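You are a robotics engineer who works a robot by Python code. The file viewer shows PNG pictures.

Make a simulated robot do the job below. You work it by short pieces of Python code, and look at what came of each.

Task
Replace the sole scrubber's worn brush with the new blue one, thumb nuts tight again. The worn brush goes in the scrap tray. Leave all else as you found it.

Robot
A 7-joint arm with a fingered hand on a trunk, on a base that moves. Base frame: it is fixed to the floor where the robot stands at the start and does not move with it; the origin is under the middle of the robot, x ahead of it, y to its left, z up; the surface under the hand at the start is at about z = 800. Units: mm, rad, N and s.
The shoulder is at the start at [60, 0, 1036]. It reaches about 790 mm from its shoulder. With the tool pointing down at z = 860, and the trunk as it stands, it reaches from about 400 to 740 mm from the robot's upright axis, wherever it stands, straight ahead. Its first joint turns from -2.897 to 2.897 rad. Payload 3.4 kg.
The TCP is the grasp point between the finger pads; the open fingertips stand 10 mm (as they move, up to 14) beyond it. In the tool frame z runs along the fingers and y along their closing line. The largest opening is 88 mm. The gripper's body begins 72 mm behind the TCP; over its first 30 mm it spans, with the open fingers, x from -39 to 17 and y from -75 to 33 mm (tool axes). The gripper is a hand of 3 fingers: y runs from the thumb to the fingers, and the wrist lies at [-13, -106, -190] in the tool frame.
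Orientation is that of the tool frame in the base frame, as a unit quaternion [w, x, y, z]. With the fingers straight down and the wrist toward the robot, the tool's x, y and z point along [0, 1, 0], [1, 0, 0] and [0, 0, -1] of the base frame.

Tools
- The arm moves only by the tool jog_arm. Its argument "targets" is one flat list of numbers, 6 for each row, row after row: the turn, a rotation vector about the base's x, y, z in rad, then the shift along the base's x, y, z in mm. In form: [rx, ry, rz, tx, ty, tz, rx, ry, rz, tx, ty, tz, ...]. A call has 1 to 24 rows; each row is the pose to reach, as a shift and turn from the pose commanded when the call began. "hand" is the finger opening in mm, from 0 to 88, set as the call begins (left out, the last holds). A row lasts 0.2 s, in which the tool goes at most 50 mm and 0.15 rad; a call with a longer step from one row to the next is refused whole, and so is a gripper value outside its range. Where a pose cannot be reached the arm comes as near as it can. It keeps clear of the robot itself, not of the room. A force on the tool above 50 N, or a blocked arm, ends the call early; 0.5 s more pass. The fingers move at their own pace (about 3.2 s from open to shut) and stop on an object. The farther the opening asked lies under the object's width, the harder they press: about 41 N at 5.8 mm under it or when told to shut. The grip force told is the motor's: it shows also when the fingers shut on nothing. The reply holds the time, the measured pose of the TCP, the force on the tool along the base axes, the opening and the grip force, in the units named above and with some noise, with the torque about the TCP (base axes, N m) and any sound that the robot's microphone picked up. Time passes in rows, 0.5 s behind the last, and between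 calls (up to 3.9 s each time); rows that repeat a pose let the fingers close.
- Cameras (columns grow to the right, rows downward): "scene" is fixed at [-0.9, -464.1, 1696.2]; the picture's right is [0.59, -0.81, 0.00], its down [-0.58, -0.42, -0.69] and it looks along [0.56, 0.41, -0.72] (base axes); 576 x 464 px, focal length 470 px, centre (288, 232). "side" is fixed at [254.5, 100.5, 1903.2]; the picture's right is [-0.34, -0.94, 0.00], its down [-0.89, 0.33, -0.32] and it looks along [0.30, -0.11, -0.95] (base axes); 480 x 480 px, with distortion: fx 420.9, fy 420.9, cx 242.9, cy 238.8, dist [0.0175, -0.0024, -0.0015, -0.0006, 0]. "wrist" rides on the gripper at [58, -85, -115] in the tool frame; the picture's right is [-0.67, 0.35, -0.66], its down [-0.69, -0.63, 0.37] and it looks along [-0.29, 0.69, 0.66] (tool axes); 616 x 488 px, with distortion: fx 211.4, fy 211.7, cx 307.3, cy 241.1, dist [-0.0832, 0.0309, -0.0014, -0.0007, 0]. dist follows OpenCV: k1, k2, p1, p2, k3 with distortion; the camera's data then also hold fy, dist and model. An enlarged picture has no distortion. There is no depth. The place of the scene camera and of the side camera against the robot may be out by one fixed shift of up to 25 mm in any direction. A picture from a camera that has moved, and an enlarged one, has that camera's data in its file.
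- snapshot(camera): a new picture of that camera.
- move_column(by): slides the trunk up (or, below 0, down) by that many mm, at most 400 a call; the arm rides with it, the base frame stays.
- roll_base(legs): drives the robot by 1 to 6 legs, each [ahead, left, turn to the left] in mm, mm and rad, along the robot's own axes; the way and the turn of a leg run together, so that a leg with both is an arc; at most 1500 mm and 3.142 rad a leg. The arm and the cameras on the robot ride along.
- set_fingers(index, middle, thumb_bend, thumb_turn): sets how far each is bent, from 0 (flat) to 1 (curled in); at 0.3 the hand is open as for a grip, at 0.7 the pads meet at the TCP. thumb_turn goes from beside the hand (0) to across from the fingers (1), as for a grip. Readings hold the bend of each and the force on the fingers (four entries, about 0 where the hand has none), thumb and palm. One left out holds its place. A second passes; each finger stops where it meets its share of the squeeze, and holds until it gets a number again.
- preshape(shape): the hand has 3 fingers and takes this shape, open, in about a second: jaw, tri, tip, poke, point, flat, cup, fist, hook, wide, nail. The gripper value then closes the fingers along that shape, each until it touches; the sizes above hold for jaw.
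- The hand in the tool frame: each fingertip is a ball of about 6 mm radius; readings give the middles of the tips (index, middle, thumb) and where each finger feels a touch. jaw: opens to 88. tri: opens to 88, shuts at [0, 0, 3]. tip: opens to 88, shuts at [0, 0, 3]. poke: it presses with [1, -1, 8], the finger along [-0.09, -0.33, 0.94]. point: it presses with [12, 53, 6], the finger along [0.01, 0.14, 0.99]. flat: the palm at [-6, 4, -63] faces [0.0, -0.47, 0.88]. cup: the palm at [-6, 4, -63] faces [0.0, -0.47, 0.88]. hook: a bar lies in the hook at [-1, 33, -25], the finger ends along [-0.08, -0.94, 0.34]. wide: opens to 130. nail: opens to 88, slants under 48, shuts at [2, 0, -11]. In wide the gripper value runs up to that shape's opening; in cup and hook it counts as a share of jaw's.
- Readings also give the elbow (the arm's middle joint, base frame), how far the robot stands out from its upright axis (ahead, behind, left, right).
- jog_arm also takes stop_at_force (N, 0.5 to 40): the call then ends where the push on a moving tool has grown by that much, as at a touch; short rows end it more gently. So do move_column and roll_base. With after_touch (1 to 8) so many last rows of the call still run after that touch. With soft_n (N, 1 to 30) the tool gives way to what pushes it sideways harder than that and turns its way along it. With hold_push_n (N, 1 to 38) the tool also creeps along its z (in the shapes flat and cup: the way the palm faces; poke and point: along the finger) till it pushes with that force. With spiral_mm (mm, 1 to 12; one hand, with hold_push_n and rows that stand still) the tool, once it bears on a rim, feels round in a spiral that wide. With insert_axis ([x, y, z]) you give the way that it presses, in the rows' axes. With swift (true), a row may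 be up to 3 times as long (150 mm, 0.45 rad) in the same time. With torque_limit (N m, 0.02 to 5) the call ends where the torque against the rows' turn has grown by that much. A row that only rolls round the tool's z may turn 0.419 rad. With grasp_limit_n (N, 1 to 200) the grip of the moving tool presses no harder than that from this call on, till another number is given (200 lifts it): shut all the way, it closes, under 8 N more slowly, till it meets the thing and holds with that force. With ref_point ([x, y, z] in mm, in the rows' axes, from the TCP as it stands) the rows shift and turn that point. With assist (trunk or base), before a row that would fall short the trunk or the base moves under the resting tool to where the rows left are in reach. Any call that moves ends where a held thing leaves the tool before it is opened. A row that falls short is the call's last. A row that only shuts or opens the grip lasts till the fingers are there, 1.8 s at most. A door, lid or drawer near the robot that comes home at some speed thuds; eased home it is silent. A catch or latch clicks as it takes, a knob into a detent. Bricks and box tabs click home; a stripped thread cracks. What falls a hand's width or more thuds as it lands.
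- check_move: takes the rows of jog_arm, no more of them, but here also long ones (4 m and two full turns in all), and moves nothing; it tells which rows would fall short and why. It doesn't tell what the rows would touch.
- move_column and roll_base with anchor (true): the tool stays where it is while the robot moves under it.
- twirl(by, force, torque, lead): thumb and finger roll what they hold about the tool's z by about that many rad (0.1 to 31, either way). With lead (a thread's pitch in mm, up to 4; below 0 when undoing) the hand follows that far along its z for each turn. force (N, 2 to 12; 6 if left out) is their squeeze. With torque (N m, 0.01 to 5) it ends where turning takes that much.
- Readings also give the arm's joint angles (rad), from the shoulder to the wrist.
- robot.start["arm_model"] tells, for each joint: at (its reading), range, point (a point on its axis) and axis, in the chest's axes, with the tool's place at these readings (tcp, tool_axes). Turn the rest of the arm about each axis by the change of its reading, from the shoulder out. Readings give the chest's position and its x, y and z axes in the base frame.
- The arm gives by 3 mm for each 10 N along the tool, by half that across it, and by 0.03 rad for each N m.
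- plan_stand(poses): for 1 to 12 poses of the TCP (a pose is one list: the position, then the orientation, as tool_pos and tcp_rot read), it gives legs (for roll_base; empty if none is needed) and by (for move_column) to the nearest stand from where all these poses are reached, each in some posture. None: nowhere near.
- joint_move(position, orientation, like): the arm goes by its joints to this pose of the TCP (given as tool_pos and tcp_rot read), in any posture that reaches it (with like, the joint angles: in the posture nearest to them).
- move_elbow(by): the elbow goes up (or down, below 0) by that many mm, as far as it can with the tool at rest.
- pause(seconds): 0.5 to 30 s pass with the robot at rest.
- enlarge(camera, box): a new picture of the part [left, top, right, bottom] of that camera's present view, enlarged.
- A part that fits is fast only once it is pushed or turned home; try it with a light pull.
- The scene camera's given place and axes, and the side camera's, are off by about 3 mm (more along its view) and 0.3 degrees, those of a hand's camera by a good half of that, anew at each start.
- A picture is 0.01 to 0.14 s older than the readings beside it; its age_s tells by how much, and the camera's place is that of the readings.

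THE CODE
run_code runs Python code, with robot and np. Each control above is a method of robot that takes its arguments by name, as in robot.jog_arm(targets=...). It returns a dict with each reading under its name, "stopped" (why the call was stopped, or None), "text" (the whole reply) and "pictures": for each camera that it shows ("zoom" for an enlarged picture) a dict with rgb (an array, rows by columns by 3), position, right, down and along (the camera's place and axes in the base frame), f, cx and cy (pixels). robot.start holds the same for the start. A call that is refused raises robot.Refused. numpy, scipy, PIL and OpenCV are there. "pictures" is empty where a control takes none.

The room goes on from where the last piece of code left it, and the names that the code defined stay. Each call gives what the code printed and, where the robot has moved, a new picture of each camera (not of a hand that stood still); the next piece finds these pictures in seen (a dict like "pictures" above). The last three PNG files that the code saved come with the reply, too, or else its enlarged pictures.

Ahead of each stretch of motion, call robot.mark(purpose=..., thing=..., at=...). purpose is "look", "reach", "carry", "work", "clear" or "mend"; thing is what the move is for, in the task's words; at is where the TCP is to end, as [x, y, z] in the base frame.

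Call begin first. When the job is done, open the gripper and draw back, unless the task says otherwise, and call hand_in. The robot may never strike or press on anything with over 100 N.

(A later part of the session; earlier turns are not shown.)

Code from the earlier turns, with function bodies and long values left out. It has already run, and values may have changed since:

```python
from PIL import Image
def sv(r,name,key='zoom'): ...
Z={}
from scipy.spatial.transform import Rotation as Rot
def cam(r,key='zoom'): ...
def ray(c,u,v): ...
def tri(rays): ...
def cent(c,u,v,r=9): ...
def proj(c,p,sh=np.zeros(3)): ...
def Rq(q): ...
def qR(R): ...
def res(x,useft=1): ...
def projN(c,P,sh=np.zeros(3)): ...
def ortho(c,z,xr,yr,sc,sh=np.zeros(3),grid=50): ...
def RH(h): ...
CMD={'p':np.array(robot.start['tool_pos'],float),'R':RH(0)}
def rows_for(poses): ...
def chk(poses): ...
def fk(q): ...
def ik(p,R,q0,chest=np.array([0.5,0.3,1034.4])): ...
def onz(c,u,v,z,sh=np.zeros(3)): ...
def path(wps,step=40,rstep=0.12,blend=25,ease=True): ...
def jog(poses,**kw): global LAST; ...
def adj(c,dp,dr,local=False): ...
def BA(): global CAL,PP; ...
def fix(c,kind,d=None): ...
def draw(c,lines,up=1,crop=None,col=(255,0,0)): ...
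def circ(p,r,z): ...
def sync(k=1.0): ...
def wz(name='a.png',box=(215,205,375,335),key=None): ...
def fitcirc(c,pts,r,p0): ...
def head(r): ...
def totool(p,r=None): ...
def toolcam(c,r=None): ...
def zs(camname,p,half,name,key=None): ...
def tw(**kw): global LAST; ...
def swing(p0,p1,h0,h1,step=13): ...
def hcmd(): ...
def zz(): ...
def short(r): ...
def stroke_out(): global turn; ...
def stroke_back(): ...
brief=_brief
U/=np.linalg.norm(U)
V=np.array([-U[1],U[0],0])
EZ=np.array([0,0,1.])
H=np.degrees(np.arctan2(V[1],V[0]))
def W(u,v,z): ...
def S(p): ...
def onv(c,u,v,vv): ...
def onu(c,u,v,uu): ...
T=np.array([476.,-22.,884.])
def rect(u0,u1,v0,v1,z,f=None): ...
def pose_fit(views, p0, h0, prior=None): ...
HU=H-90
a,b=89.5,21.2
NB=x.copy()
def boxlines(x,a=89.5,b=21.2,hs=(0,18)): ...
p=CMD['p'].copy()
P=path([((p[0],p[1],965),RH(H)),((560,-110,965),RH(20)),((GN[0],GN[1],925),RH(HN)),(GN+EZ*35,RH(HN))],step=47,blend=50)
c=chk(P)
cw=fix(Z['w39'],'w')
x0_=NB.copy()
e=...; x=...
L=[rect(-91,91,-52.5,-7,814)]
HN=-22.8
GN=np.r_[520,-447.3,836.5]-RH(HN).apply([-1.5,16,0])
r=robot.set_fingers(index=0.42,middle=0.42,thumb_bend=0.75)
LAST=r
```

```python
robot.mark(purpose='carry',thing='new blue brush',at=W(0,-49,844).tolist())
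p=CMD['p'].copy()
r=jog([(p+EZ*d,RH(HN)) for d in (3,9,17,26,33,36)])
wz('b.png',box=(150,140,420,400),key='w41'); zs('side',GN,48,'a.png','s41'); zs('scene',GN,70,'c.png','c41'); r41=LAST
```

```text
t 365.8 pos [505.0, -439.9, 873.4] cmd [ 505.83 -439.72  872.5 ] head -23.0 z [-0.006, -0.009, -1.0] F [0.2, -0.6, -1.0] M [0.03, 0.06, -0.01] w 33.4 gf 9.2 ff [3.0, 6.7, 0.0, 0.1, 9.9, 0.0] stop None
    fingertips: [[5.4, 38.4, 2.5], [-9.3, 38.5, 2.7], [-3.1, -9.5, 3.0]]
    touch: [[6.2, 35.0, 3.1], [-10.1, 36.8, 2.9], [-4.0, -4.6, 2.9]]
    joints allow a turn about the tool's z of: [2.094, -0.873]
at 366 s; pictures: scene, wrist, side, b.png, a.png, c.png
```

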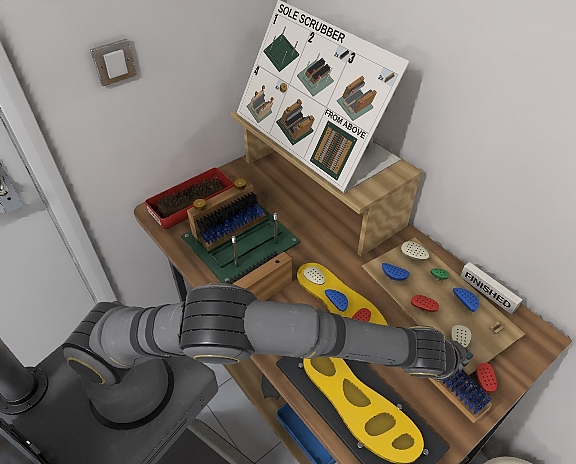

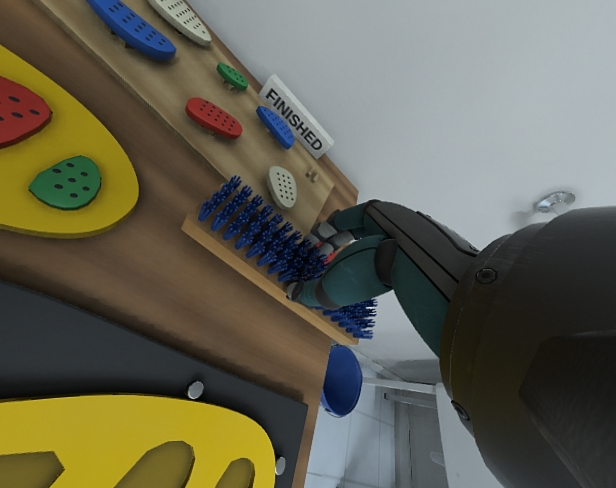

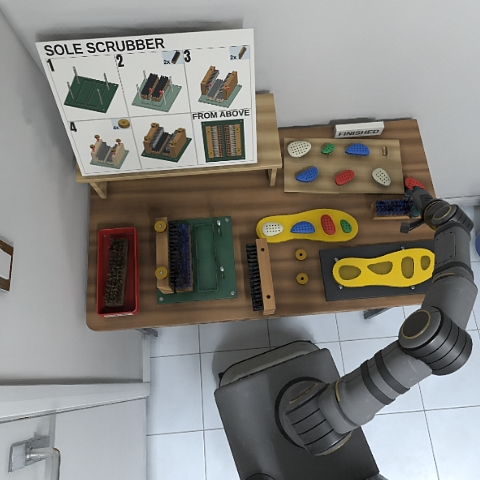

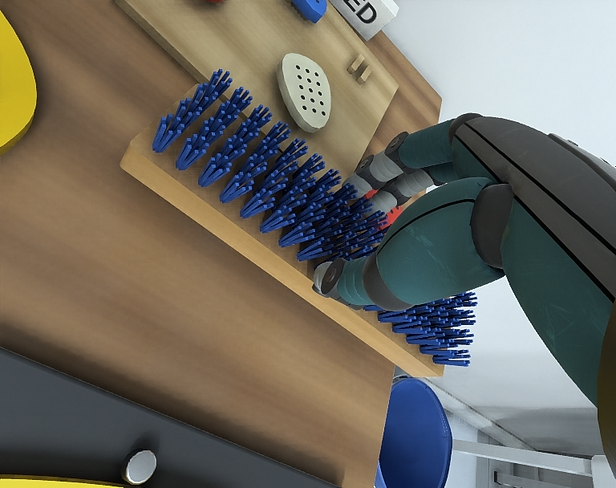

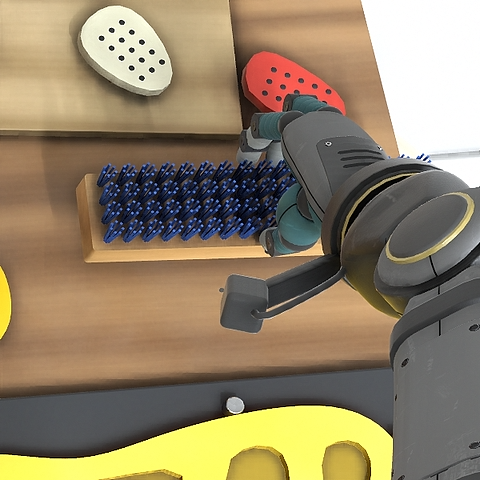

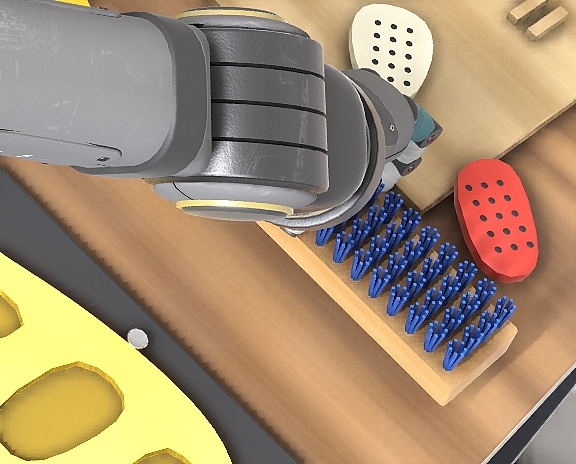

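```python
x,e=pose_fit([(fix(Z['w41'],'w'),[((-a,-b,18),(133,138)),((-a,-b,0),(119,165)),((-a,b,18),(198,82)),((a,-b,18),(442,375)),((a,-b,0),(413,376))]),(fix(Z['s41'],'side'),[((-a,-b,18),(94,250)),((-a,-b,0),(84,263)),((-a,b,18),(85,173)),((-a,b,0),(75,187))]),(fix(Z['c41'],'scene'),[((a,-b,18),(452,393)),((a,-b,0),(442,408)),((a,b,18),(519,331))])],[519,-447,836],-110); print(x,e,totool(x[:3]))
Rb=Rot.from_euler('ZYX',x[3:],degrees=True); Rt=Rq(LAST['tcp_rot'])
RBT=Rt.inv()*Rb; pBT=totool(x[:3]); dyaw=x[3]+90-head(LAST); print(dyaw)
Rgoal=RH(H-dyaw); pg=W(0,-29.75,808)-Rgoal.apply(pBT); print(S(pg))
robot.mark(purpose='carry',thing='new blue brush',at=pg.tolist())
p=CMD['p'].copy()
P=path([((p[0],p[1]+40,975),RH(HN+5)),((pg[0]-15,pg[1]-90,978),RH(H-dyaw-3)),((pg[0],pg[1],978),Rgoal),((pg[0],pg[1],900),Rgoal)],step=36,rstep=0.125,blend=35); print(len(P))
print([np.round(S(q)) for q,_ in P]); c=chk(P)
```

```text
[ 518.21 -448.85  836.94 -108.76   -0.72   -0.16] [-4.7  3.5 -2.8 -2.6 -1.2  0.7 -2.5  2.2 -0.2  2.3  0.7 -4.1  1.3 -4.6  0.  -0.4  0.9 -1.   4.  -3.1  2.5 -0.9 -0.   3.3  0.1 -0.1 -0. ] [-2.69 15.74 36.45]
4.237480636519923
[ -3.85 -45.25 844.45]
21
[array([  62., -566.,  886.]), array([  59., -553.,  919.]), array([  55., -540.,  951.]), array([  51., -514.,  973.]), array([  47., -482.,  975.]), array([  43., -449.,  976.]), array([  39., -416.,  976.]), array([  35., -384.,  976.]), array([  31., -351.,  976.]), array([  27., -318.,  977.]), array([  23., -286.,  977.]), array([  19., -253.,  977.]), array([  16., -221.,  977.]), array([  12., -188.,  978.]), array([   8., -155.,  978.]), array([   4., -120.,  978.]), array([  0., -84., 978.]), array([ -3., -52., 967.]), array([ -4., -45., 934.]), array([ -4., -45., 911.]), array([ -4., -45., 900.])]
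every row is in reach
fingertips at the last pose, as now bent (base frame): [[586.0, 124.0, 896.0], [600.0, 119.0, 896.0], [579.0, 75.0, 897.0]]
at 366 s; pictures: scene, wrist, side
```

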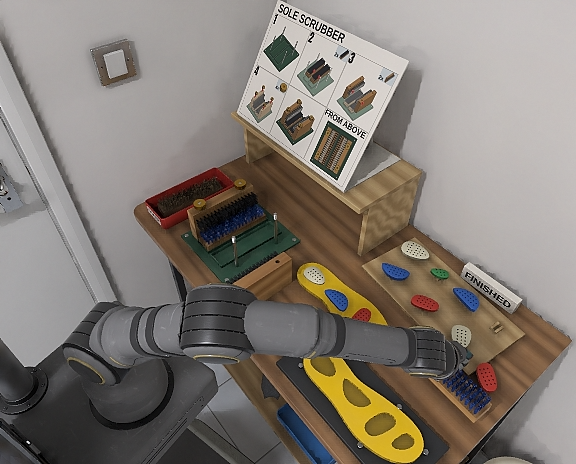

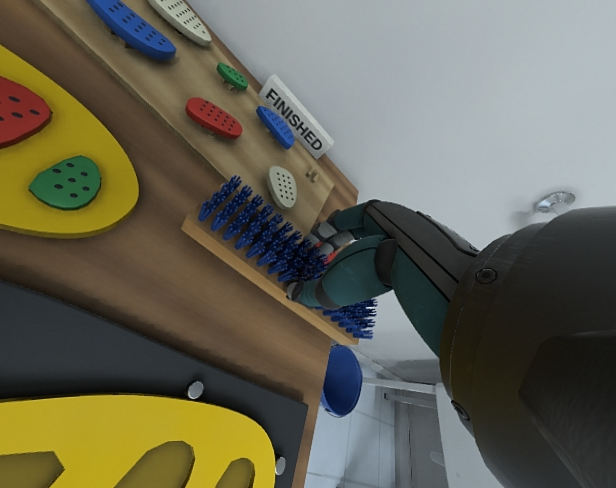

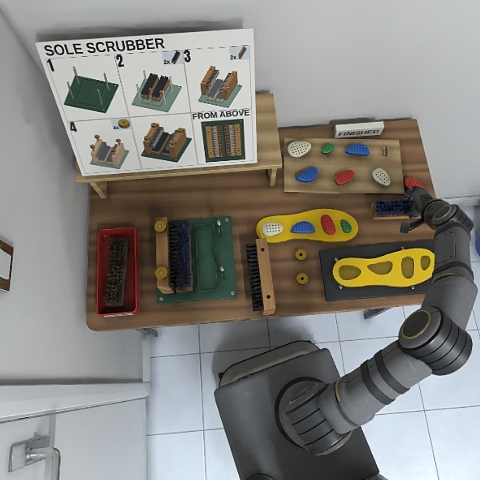

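```python
r=jog(P); print(S(r['tool_pos']),r['joint angles'],r['elbow'])
wz('b.png',box=(150,140,420,400),key='w42'); zs('side',W(0,-30,830),42,'a.png','s42'); zs('scene',W(0,-30,830),48,'c.png','c42')
```

```text
t 371.2 pos [580.0, 84.7, 897.6] cmd [579.49  84.91 900.  ] head 70.4 z [0.001, -0.008, -1.0] F [0.2, -0.1, -1.6] M [-0.05, 0.01, 0.01] w 33.4 gf 9.6 ff [3.1, 6.6, 0.0, 0.0, 9.8, 0.1] stop None
    fingertips: [[5.4, 38.4, 2.5], [-9.3, 38.5, 2.7], [-3.8, -9.4, 3.0]]
    touch: [[6.3, 34.3, 3.2], [-8.7, 36.7, 3.0], [-3.8, -4.9, 2.9]]
    joints allow a turn about the tool's z of: [0.873, -2.269]
[ -3.3  -45.32 897.6 ] [0.846, 0.717, 1.021, 1.789, 0.014, 0.7, -1.271] [290.2, -118.5, 1219.9]
at 371 s; pictures: scene, wrist, side, b.png, a.png, c.png
```

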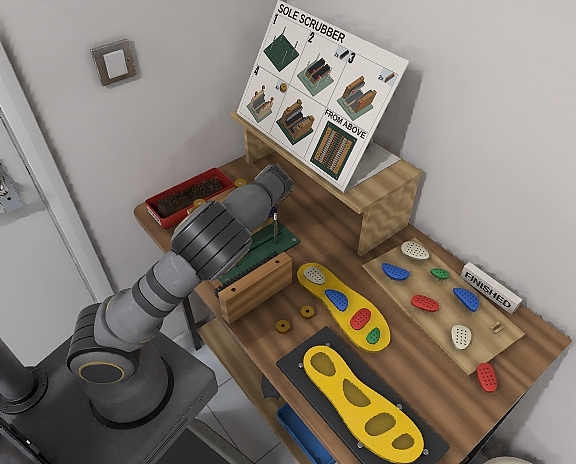

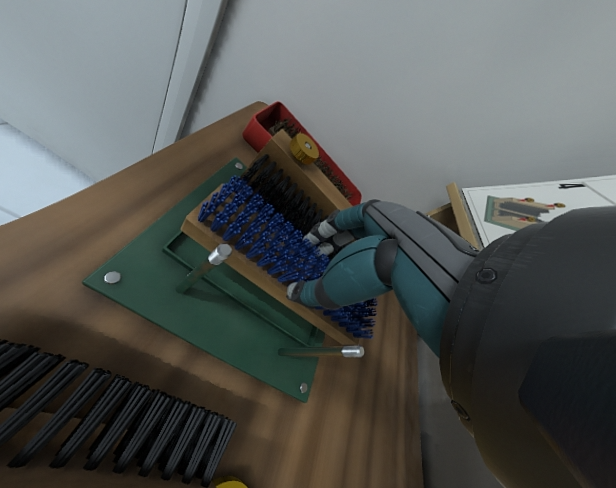

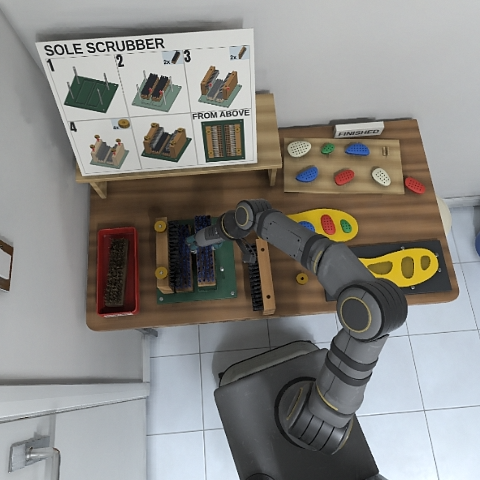

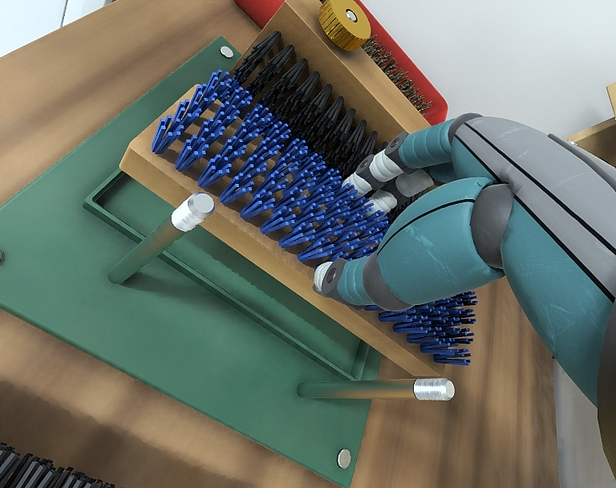

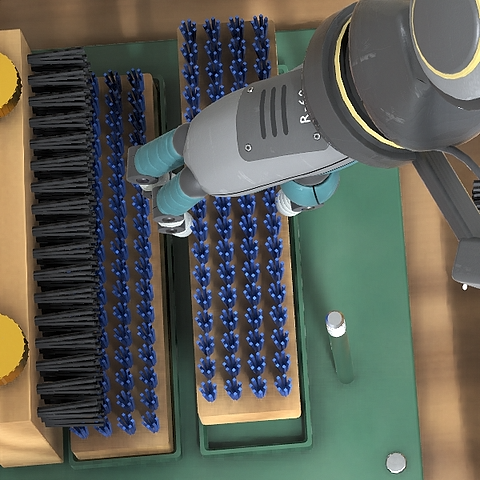

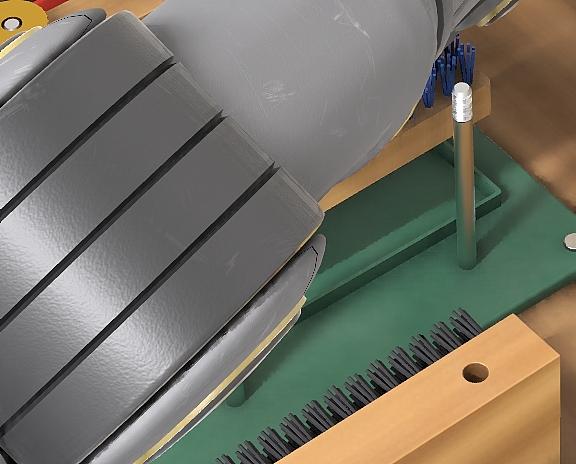

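```python
CMD['p'][2]=898.3
r=jog(path([((CMD['p'][0],CMD['p'][1],856),Rgoal)],step=16)); print(S(r['tool_pos']))
wz('b.png',box=(150,140,420,400),key='w43'); zs('side',W(0,-30,820),42,'a.png','s43'); zs('scene',W(40,-30,820),48,'c.png','c43')
pb=np.array(r['tool_pos'])+Rq(r['tcp_rot']).apply(pBT); print(S(pb))
xg=np.r_[W(0,-29.75,pb[2]),HU,0,0]
L=boxlines(xg)+[rect(-91,91,-52.5,-7,814)]
Image.fromarray(draw(fix(Z['s43'],'side'),L[:2],2)).save('a.png'); Image.fromarray(draw(fix(Z['w43'],'w'),L,2)).save('b.png'); Image.fromarray(draw(fix(Z['c43'],'scene'),L[:2],2)).save('c.png')
```

```text
t 372.5 pos [579.3, 82.8, 857.6] cmd [579.49  84.91 856.  ] head 70.5 z [-0.001, -0.008, -1.0] F [0.2, 0.3, -1.2] M [-0.01, 0.02, 0.0] w 33.4 gf 9.6 ff [3.2, 6.6, 0.2, 0.1, 9.8, 0.0] stop None
    fingertips: [[5.4, 38.4, 2.5], [-9.3, 38.5, 2.7], [-3.8, -9.4, 3.0]]
    touch: [[6.0, 35.5, 3.1], [-8.8, 35.3, 3.3], [-3.1, -5.3, 3.2]]
    joints allow a turn about the tool's z of: [0.873, -2.443]
[ -3.48 -47.33 857.6 ]
[  0.38 -32.13 821.03]
at 372 s; pictures: scene, wrist, side, a.png, b.png, c.png
```

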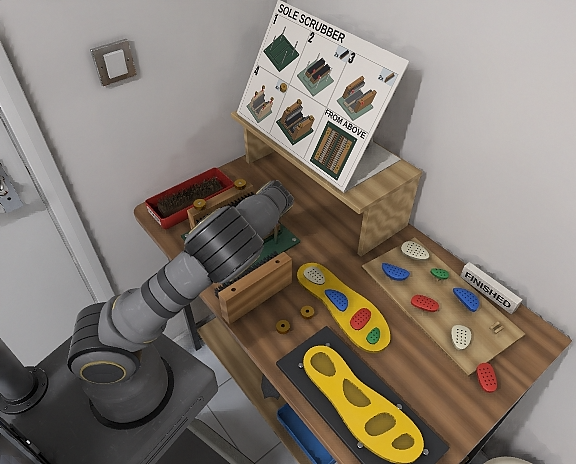

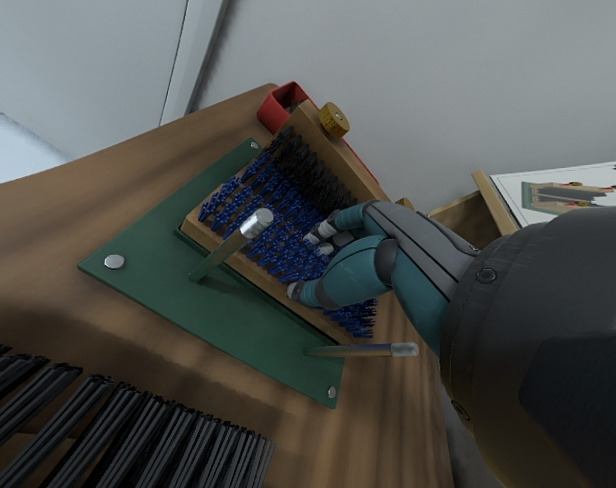

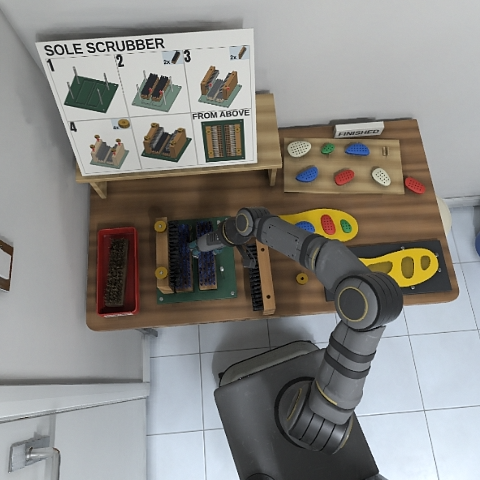

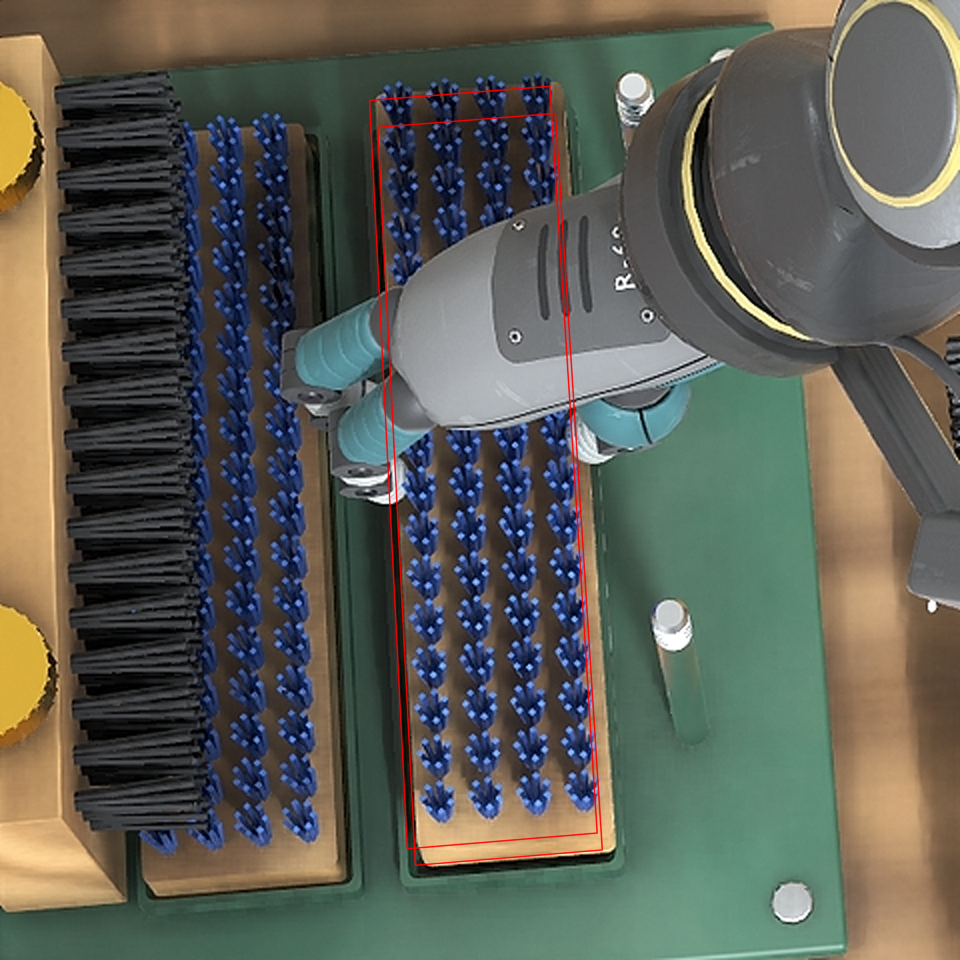

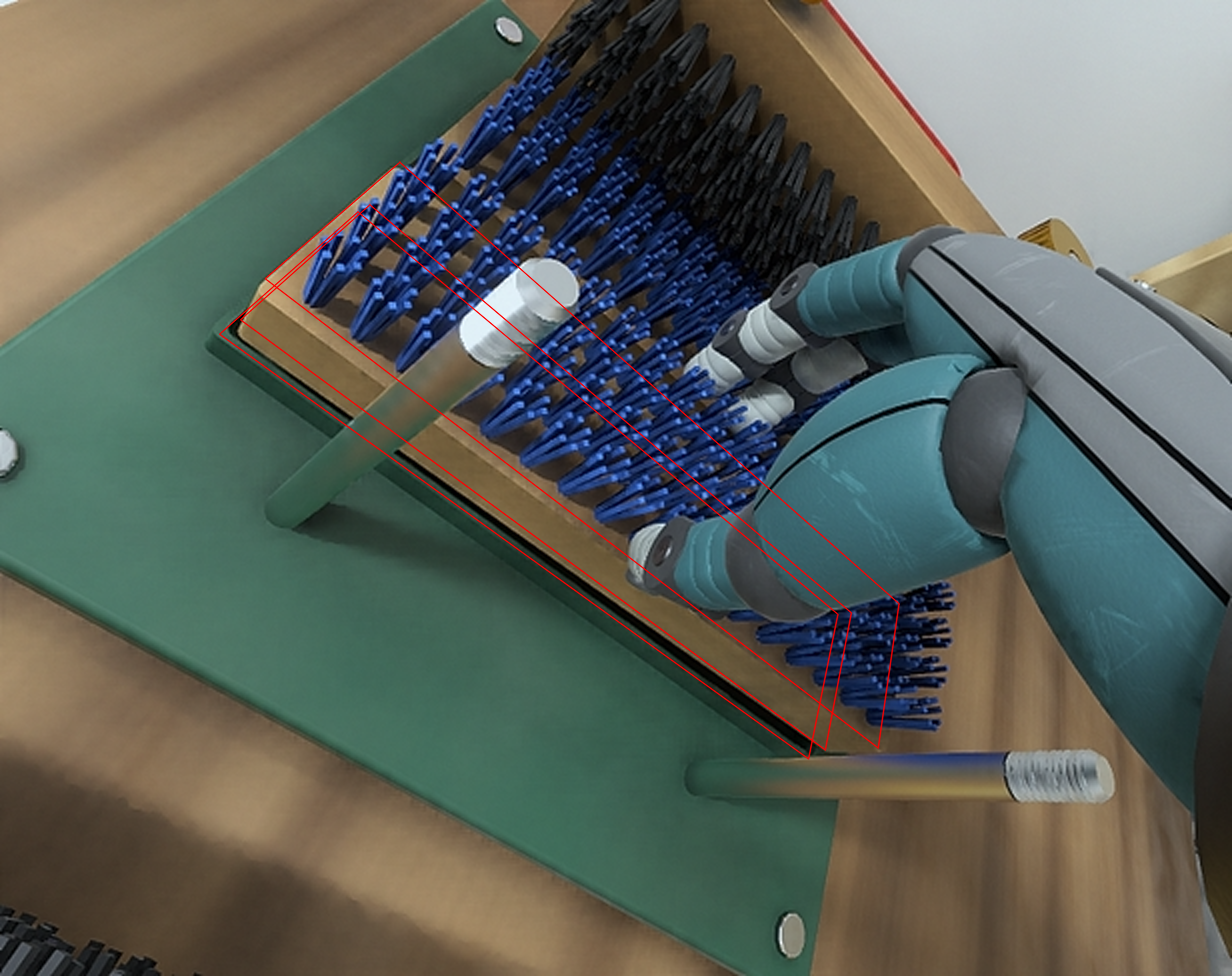

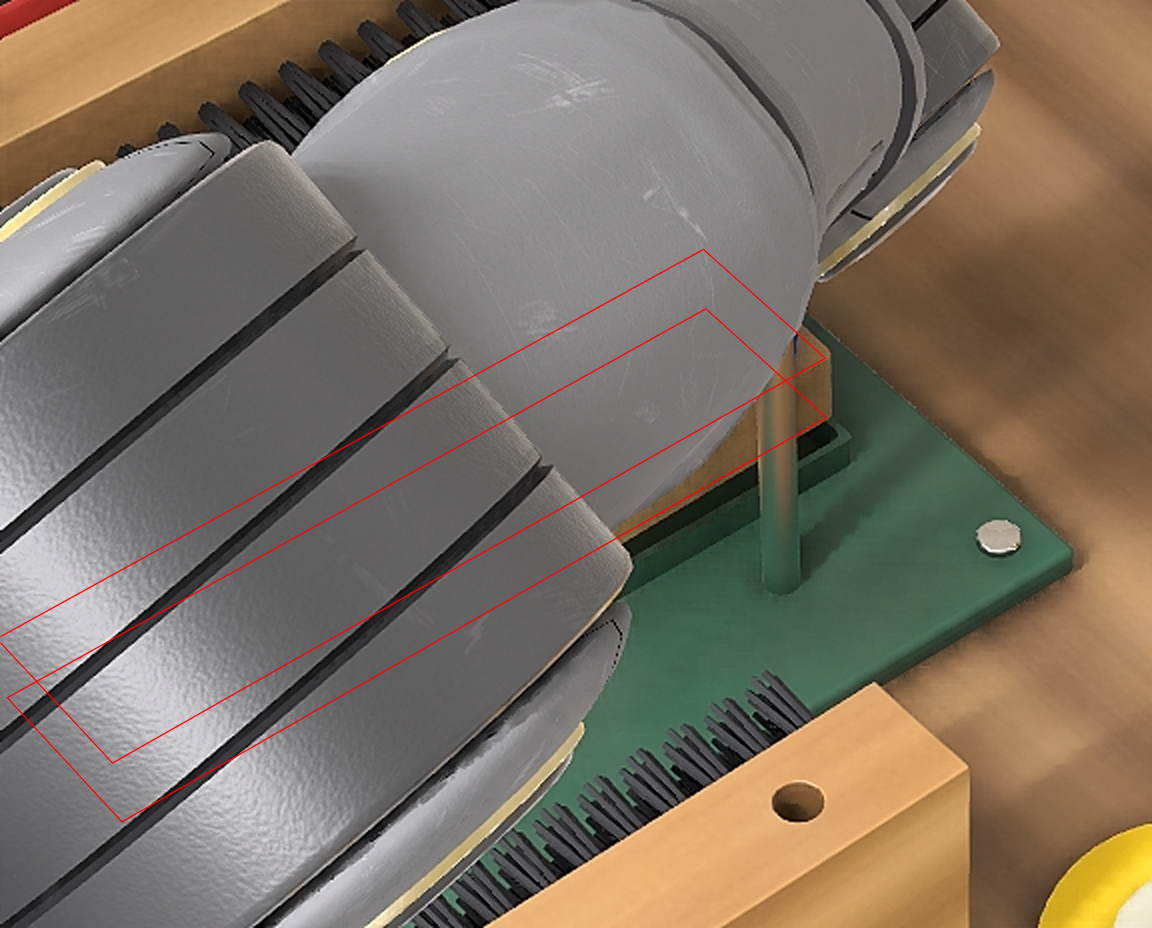

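```python
p=CMD['p']+2.4*V-0.4*U-4*EZ
r=jog([(p,Rgoal)]); print(S(r['tool_pos']))
zs('side',W(0,-30,820),42,'a.png','s44')
pb=np.array(r['tool_pos'])+Rq(r['tcp_rot']).apply(pBT); print(S(pb))
Image.fromarray(draw(fix(Z['s44'],'side'),boxlines(np.r_[W(0,-29.75,pb[2]),HU,0,0],hs=(0,19)),2)).save('a.png')
```

```text
t 373.0 pos [580.0, 87.1, 852.5] cmd [579.74  87.33 852.  ] head 70.4 z [-0.001, -0.008, -1.0] F [-0.2, 0.0, -1.0] M [0.01, -0.01, -0.02] w 33.4 gf 9.6 ff [3.2, 6.6, 0.1, 0.0, 9.9, 0.0] stop None
    fingertips: [[5.4, 38.4, 2.5], [-9.3, 38.5, 2.7], [-3.8, -9.4, 3.0]]
    touch: [[5.8, 34.4, 2.7], [-9.4, 36.3, 3.1], [-3.1, -4.7, 2.5]]
    joints allow a turn about the tool's z of: [0.873, -2.443]
[ -3.93 -43.   852.5 ]
[ -0.04 -27.8  815.93]
at 373 s; pictures: scene, wrist, side, a.png
```

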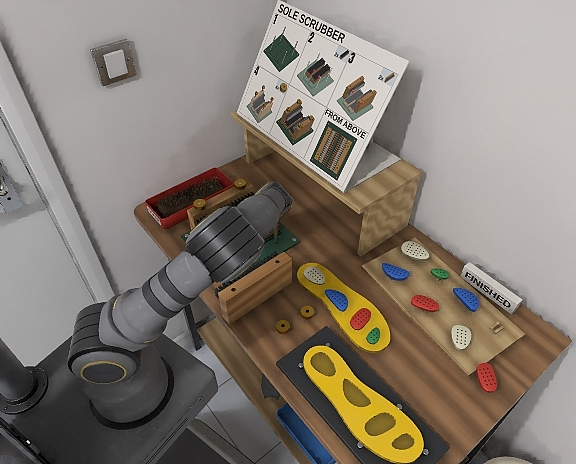

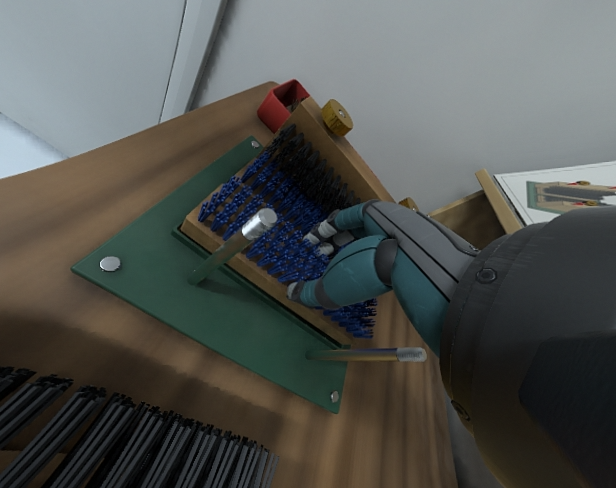

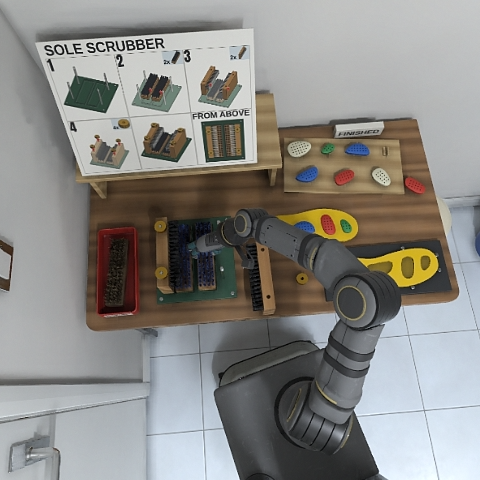

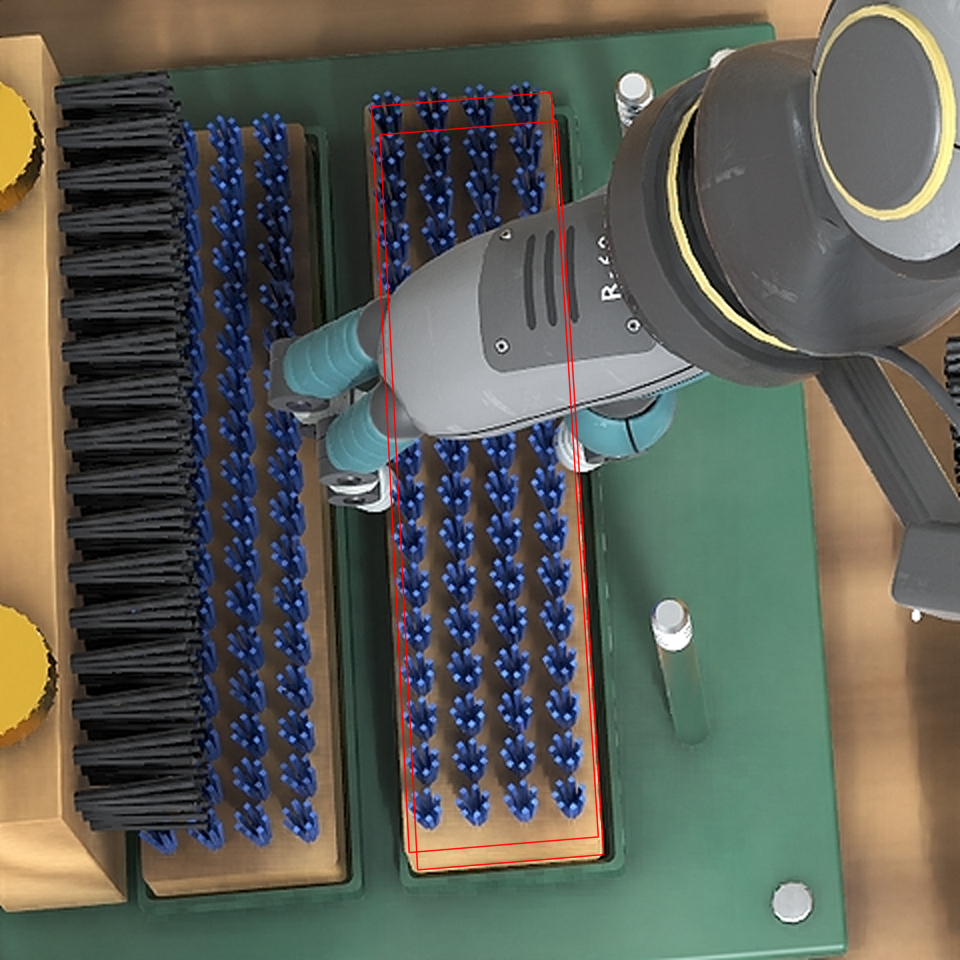

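```python
p=CMD['p']-0.7*V
r=jog([(p-EZ*d,Rgoal) for d in (0.7,2,3.5,5,6.5,8,9,10,11)],stop_at_force=3.5); print(S(r['tool_pos']))
zs('side',W(0,-30,820),42,'a.png','s45'); wz('b.png',box=(150,140,420,400),key='w45'); zs('scene',W(40,-30,820),48,'c.png','c45')
Image.fromarray(draw(fix(Z['s45'],'side'),boxlines(np.r_[W(0,-29.75,808),HU,0,0],hs=(19,)),2)).save('a.png')
```

```text
t 375.2 pos [579.6, 86.5, 845.2] cmd [579.56  86.66 841.  ] head 70.4 z [0.003, -0.007, -1.0] F [2.1, -1.4, 2.2] M [-0.07, 0.02, 0.01] w 33.2 gf 11.5 ff [3.3, 7.4, 0.1, 0.0, 11.6, 0.0] stop None
    fingertips: [[5.4, 38.4, 2.5], [-9.3, 38.5, 2.7], [-3.0, -9.5, 3.2]]
    touch: [[6.4, 34.9, 3.0], [-8.8, 35.6, 3.7], [-2.9, -5.2, 2.9]]
    joints allow a turn about the tool's z of: [0.873, -2.443]
[ -4.16 -43.69 845.2 ]
at 375 s; pictures: scene, wrist, side, b.png, c.png, a.png
```

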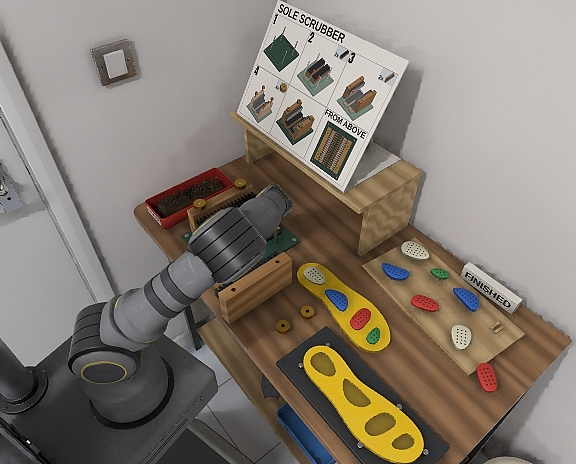

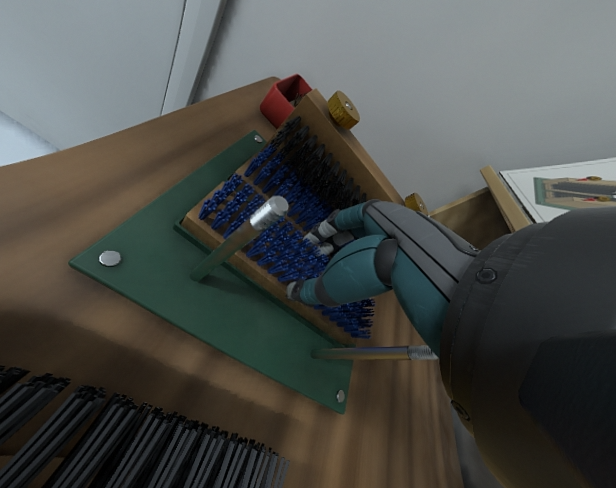

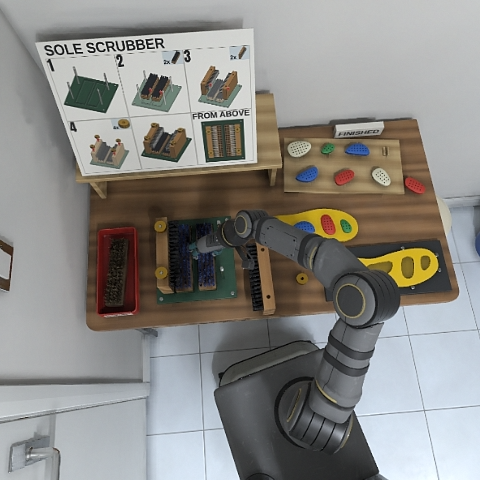

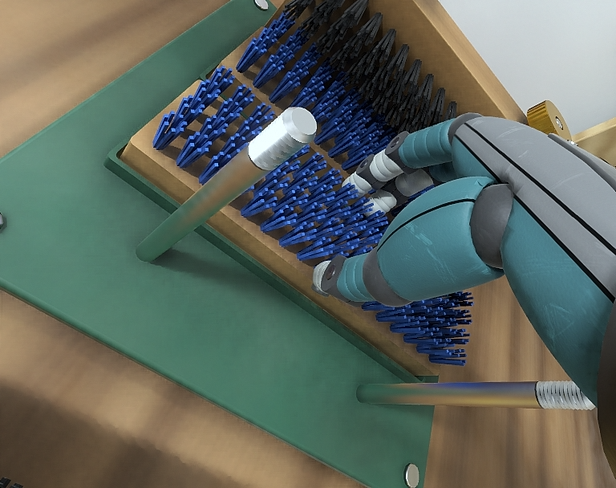

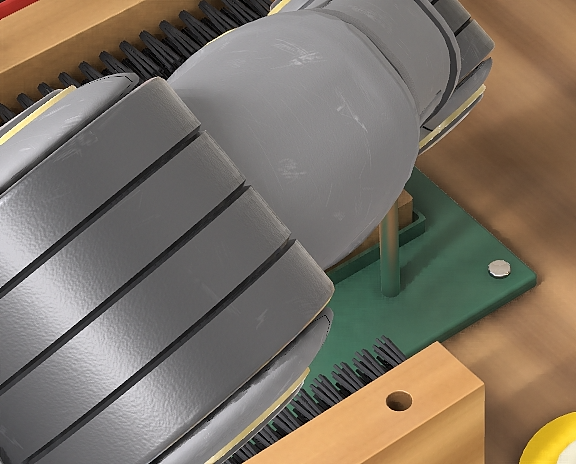

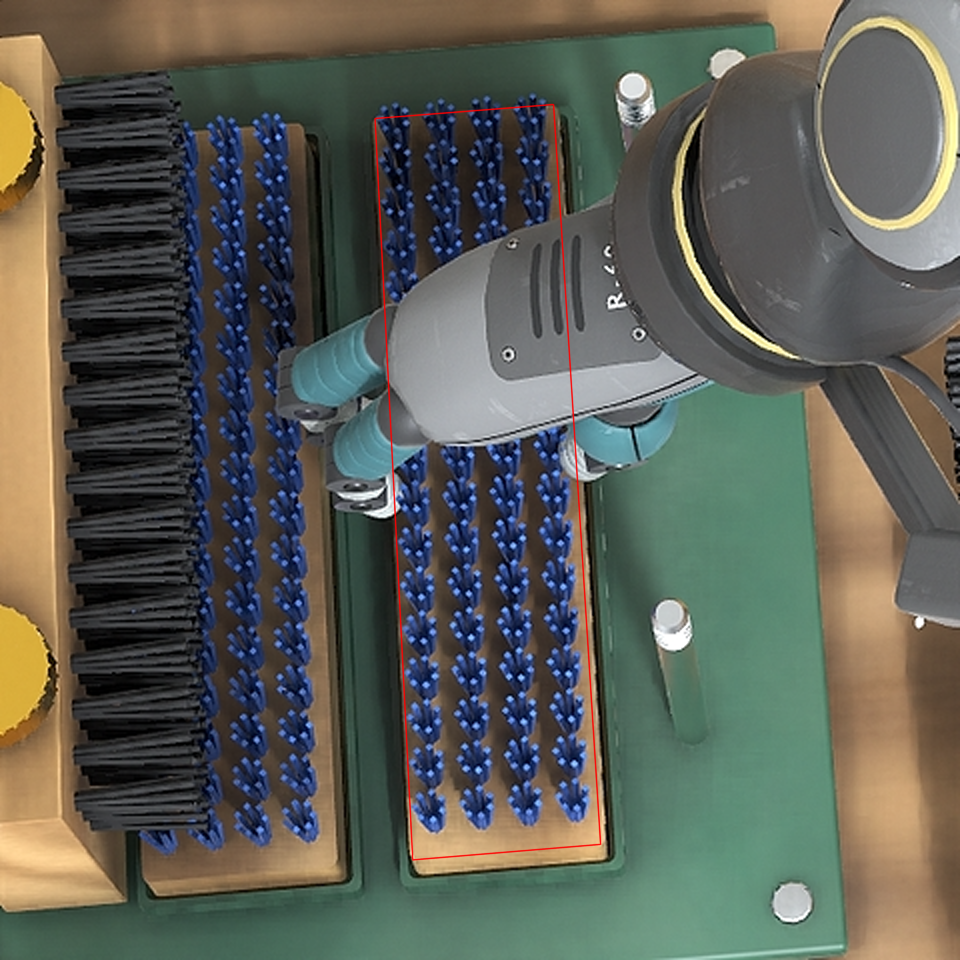

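```python
robot.mark(purpose='clear',thing='new blue brush',at=W(-4,-44,940).tolist())
r=robot.set_fingers(index=0.37,middle=0.375,thumb_bend=0.58); LAST=r; brief(r)
CMD['p'][2]=r['tool_pos'][2]
GT=np.array([476.4,-24.4,884.4])
robot.mark(purpose='reach',thing='right side brush',at=GT.tolist())
p=CMD['p'].copy()
P=path([((p[0],p[1],945),Rgoal),((GT[0],GT[1],945),RH(H)),(GT+EZ*28,RH(H))],step=32,blend=25)
r=jog([(p+EZ*4,Rgoal)]+P); print(r['joint angles'])
wz('b.png',box=(150,140,420,400),key='w46'); zs('side',W(0,-30,820),42,'a.png','s46'); zs('scene',W(-20,-10,830),48,'c.png','c46')
```

```text
t 376.6 pos [579.2, 86.0, 844.3] cmd [579.56  86.66 841.  ] head 70.4 z [0.001, -0.006, -1.0] F [-0.1, -0.3, 0.3] M [-0.02, 0.03, 0.0] w 50.0 gf 0.0 ff [0.0, 0.0, 0.0, 0.1, 0.0, 0.0] stop None
    mean force: [0.48, -0.27, 0.26]
    fingertips: [[5.6, 41.7, 2.9], [-8.7, 42.8, 3.4], [-3.2, -21.8, 1.9]]
t 379.6 pos [474.8, -25.3, 909.6] cmd [476.4 -24.4 912.4] head 74.8 z [0.006, -0.003, -1.0] F [-0.4, -0.3, -0.5] M [0.01, 0.0, 0.02] w 48.7 gf 0.1 ff [0.0, 0.0, 0.0, 0.0, 0.1, 0.0] stop None
    fingertips: [[5.6, 41.7, 2.9], [-8.7, 42.8, 3.4], [-3.4, -21.4, 2.1]]
    joints allow a turn about the tool's z of: [1.222, -2.443]
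[1.532, 0.592, 1.311, 2.103, 0.099, 0.871, -1.648]
at 380 s; pictures: scene, wrist, side, b.png, a.png, c.png
```

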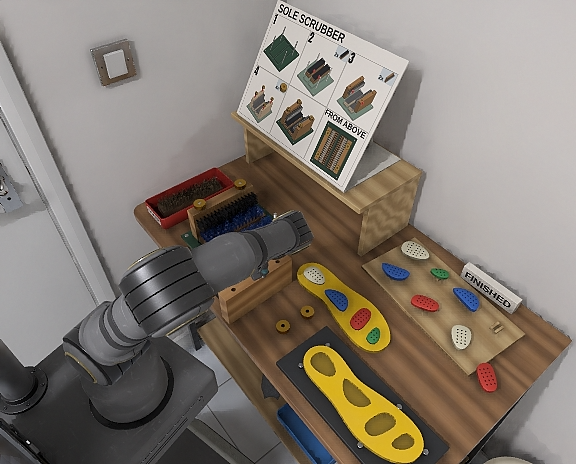

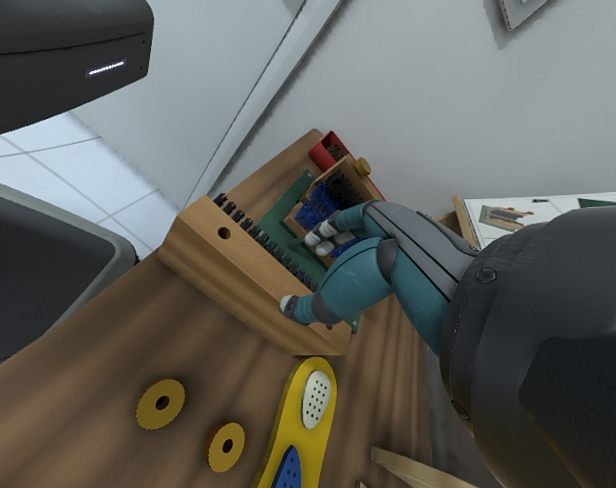

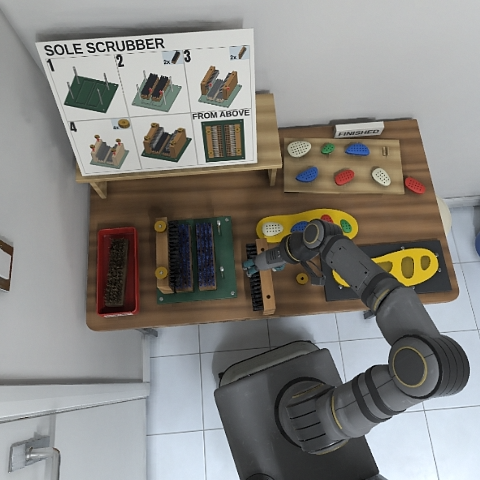

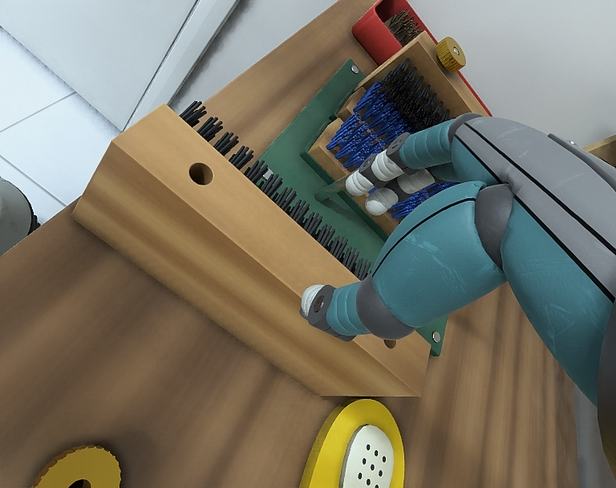

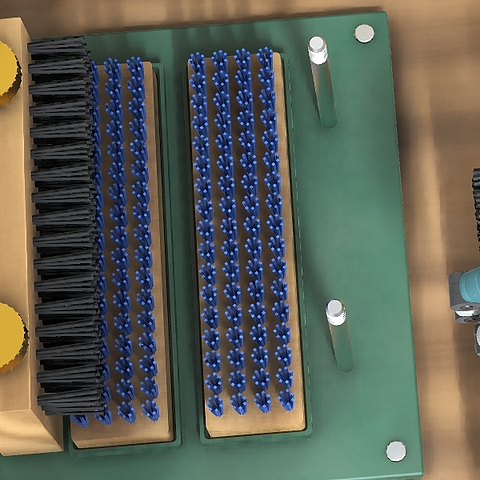

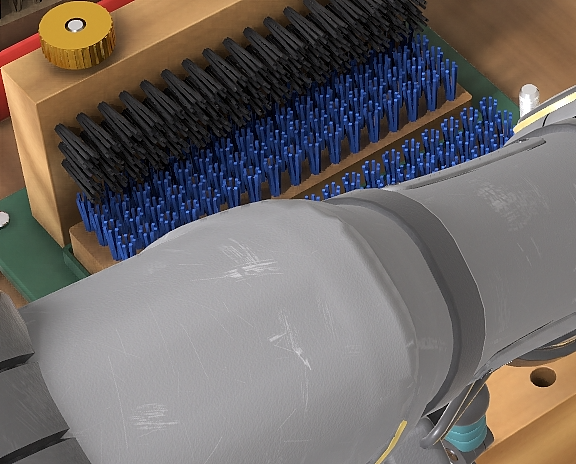

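```python
sync(0.7)
r=jog([(GT+EZ*d,RH(H)) for d in (25,22,17,11,6,3,1.8)],hand=42)
wz('b.png',box=(150,140,420,400),key='w47'); zs('side',T-[0,0,40],60,'c.png','s47')
```

```text
t 381.6 pos [476.6, -24.3, 887.0] cmd [476.4 -24.4 886.2] head 74.8 z [0.006, -0.003, -1.0] F [1.0, 0.7, 0.0] M [0.0, 0.01, 0.02] w 41.8 gf 0.0 ff [0.0, 0.0, 0.0, 0.0, 0.0, 0.0] stop None
    fingertips: [[5.3, 27.1, 3.0], [-8.8, 27.1, 2.8], [-1.1, -26.8, 2.4]]
    joints allow a turn about the tool's z of: [1.222, -2.618]
at 382 s; pictures: scene, wrist, side, b.png, c.png
```

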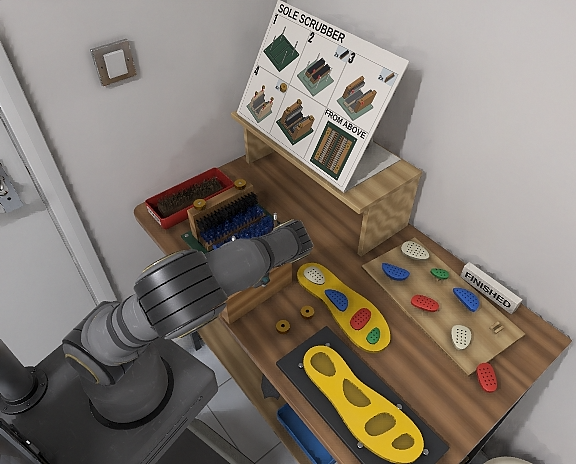

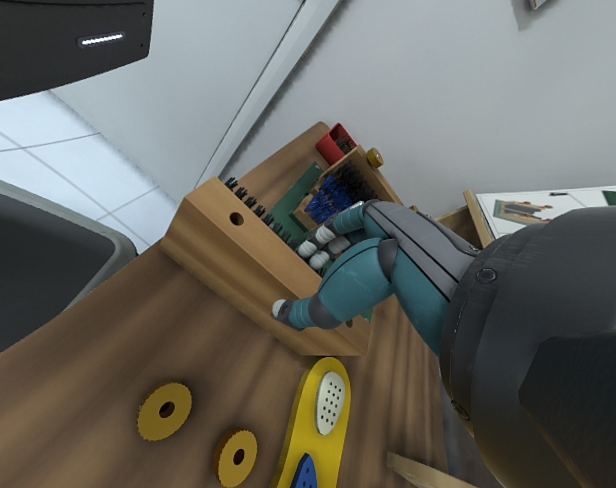

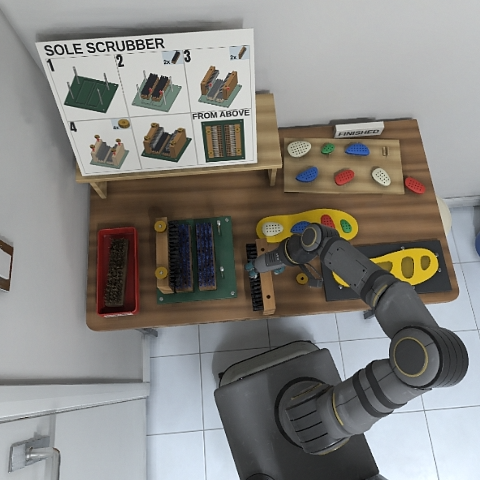

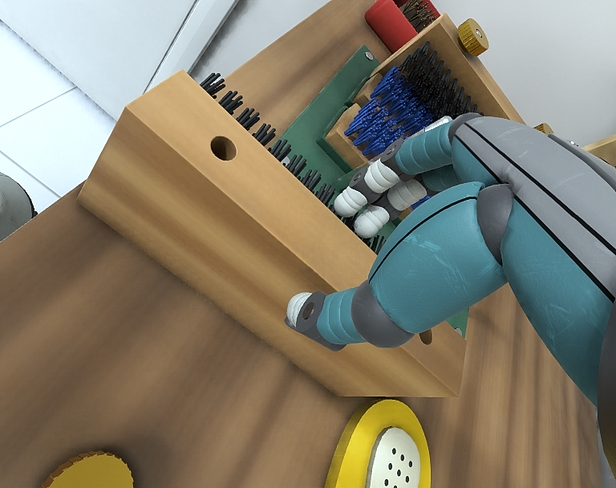

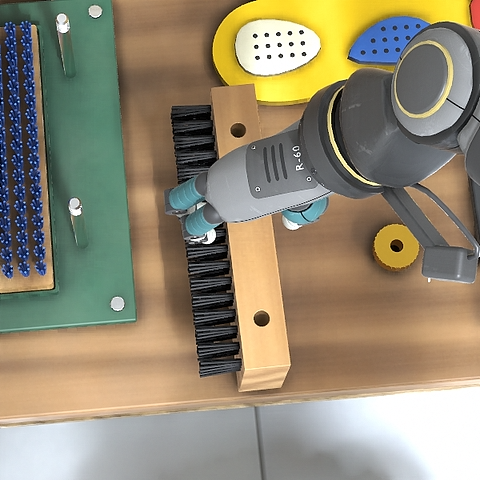

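```python
p=CMD['p']-2.7*EZ-0.6*V
r=jog([(p,RH(H))]*5,hand=0,grasp_limit_n=16)
wz('a.png',box=(150,140,420,400),key='w48'); wz('b.png')
```

```text
t 383.1 pos [477.9, -24.6, 883.5] cmd [476.24 -24.98 883.5 ] head 74.8 z [0.006, -0.003, -1.0] F [-0.7, 1.1, 1.0] M [0.02, -0.03, 0.0] w 24.6 gf 16.5 ff [8.3, 4.9, 0.0, 0.1, 13.0, 0.0] stop None
    mean force: [-0.42, 0.59, 0.2]
    fingertips: [[4.7, 16.7, 2.9], [-9.7, 18.7, 3.3], [0.2, -18.7, 2.2]]
    touch: [[4.5, 14.3, 2.8], [-9.9, 13.9, 2.3], [0.3, -14.1, 1.8]]
    joints allow a turn about the tool's z of: [1.222, -2.618]
at 383 s; pictures: scene, wrist, side, a.png, b.png
```

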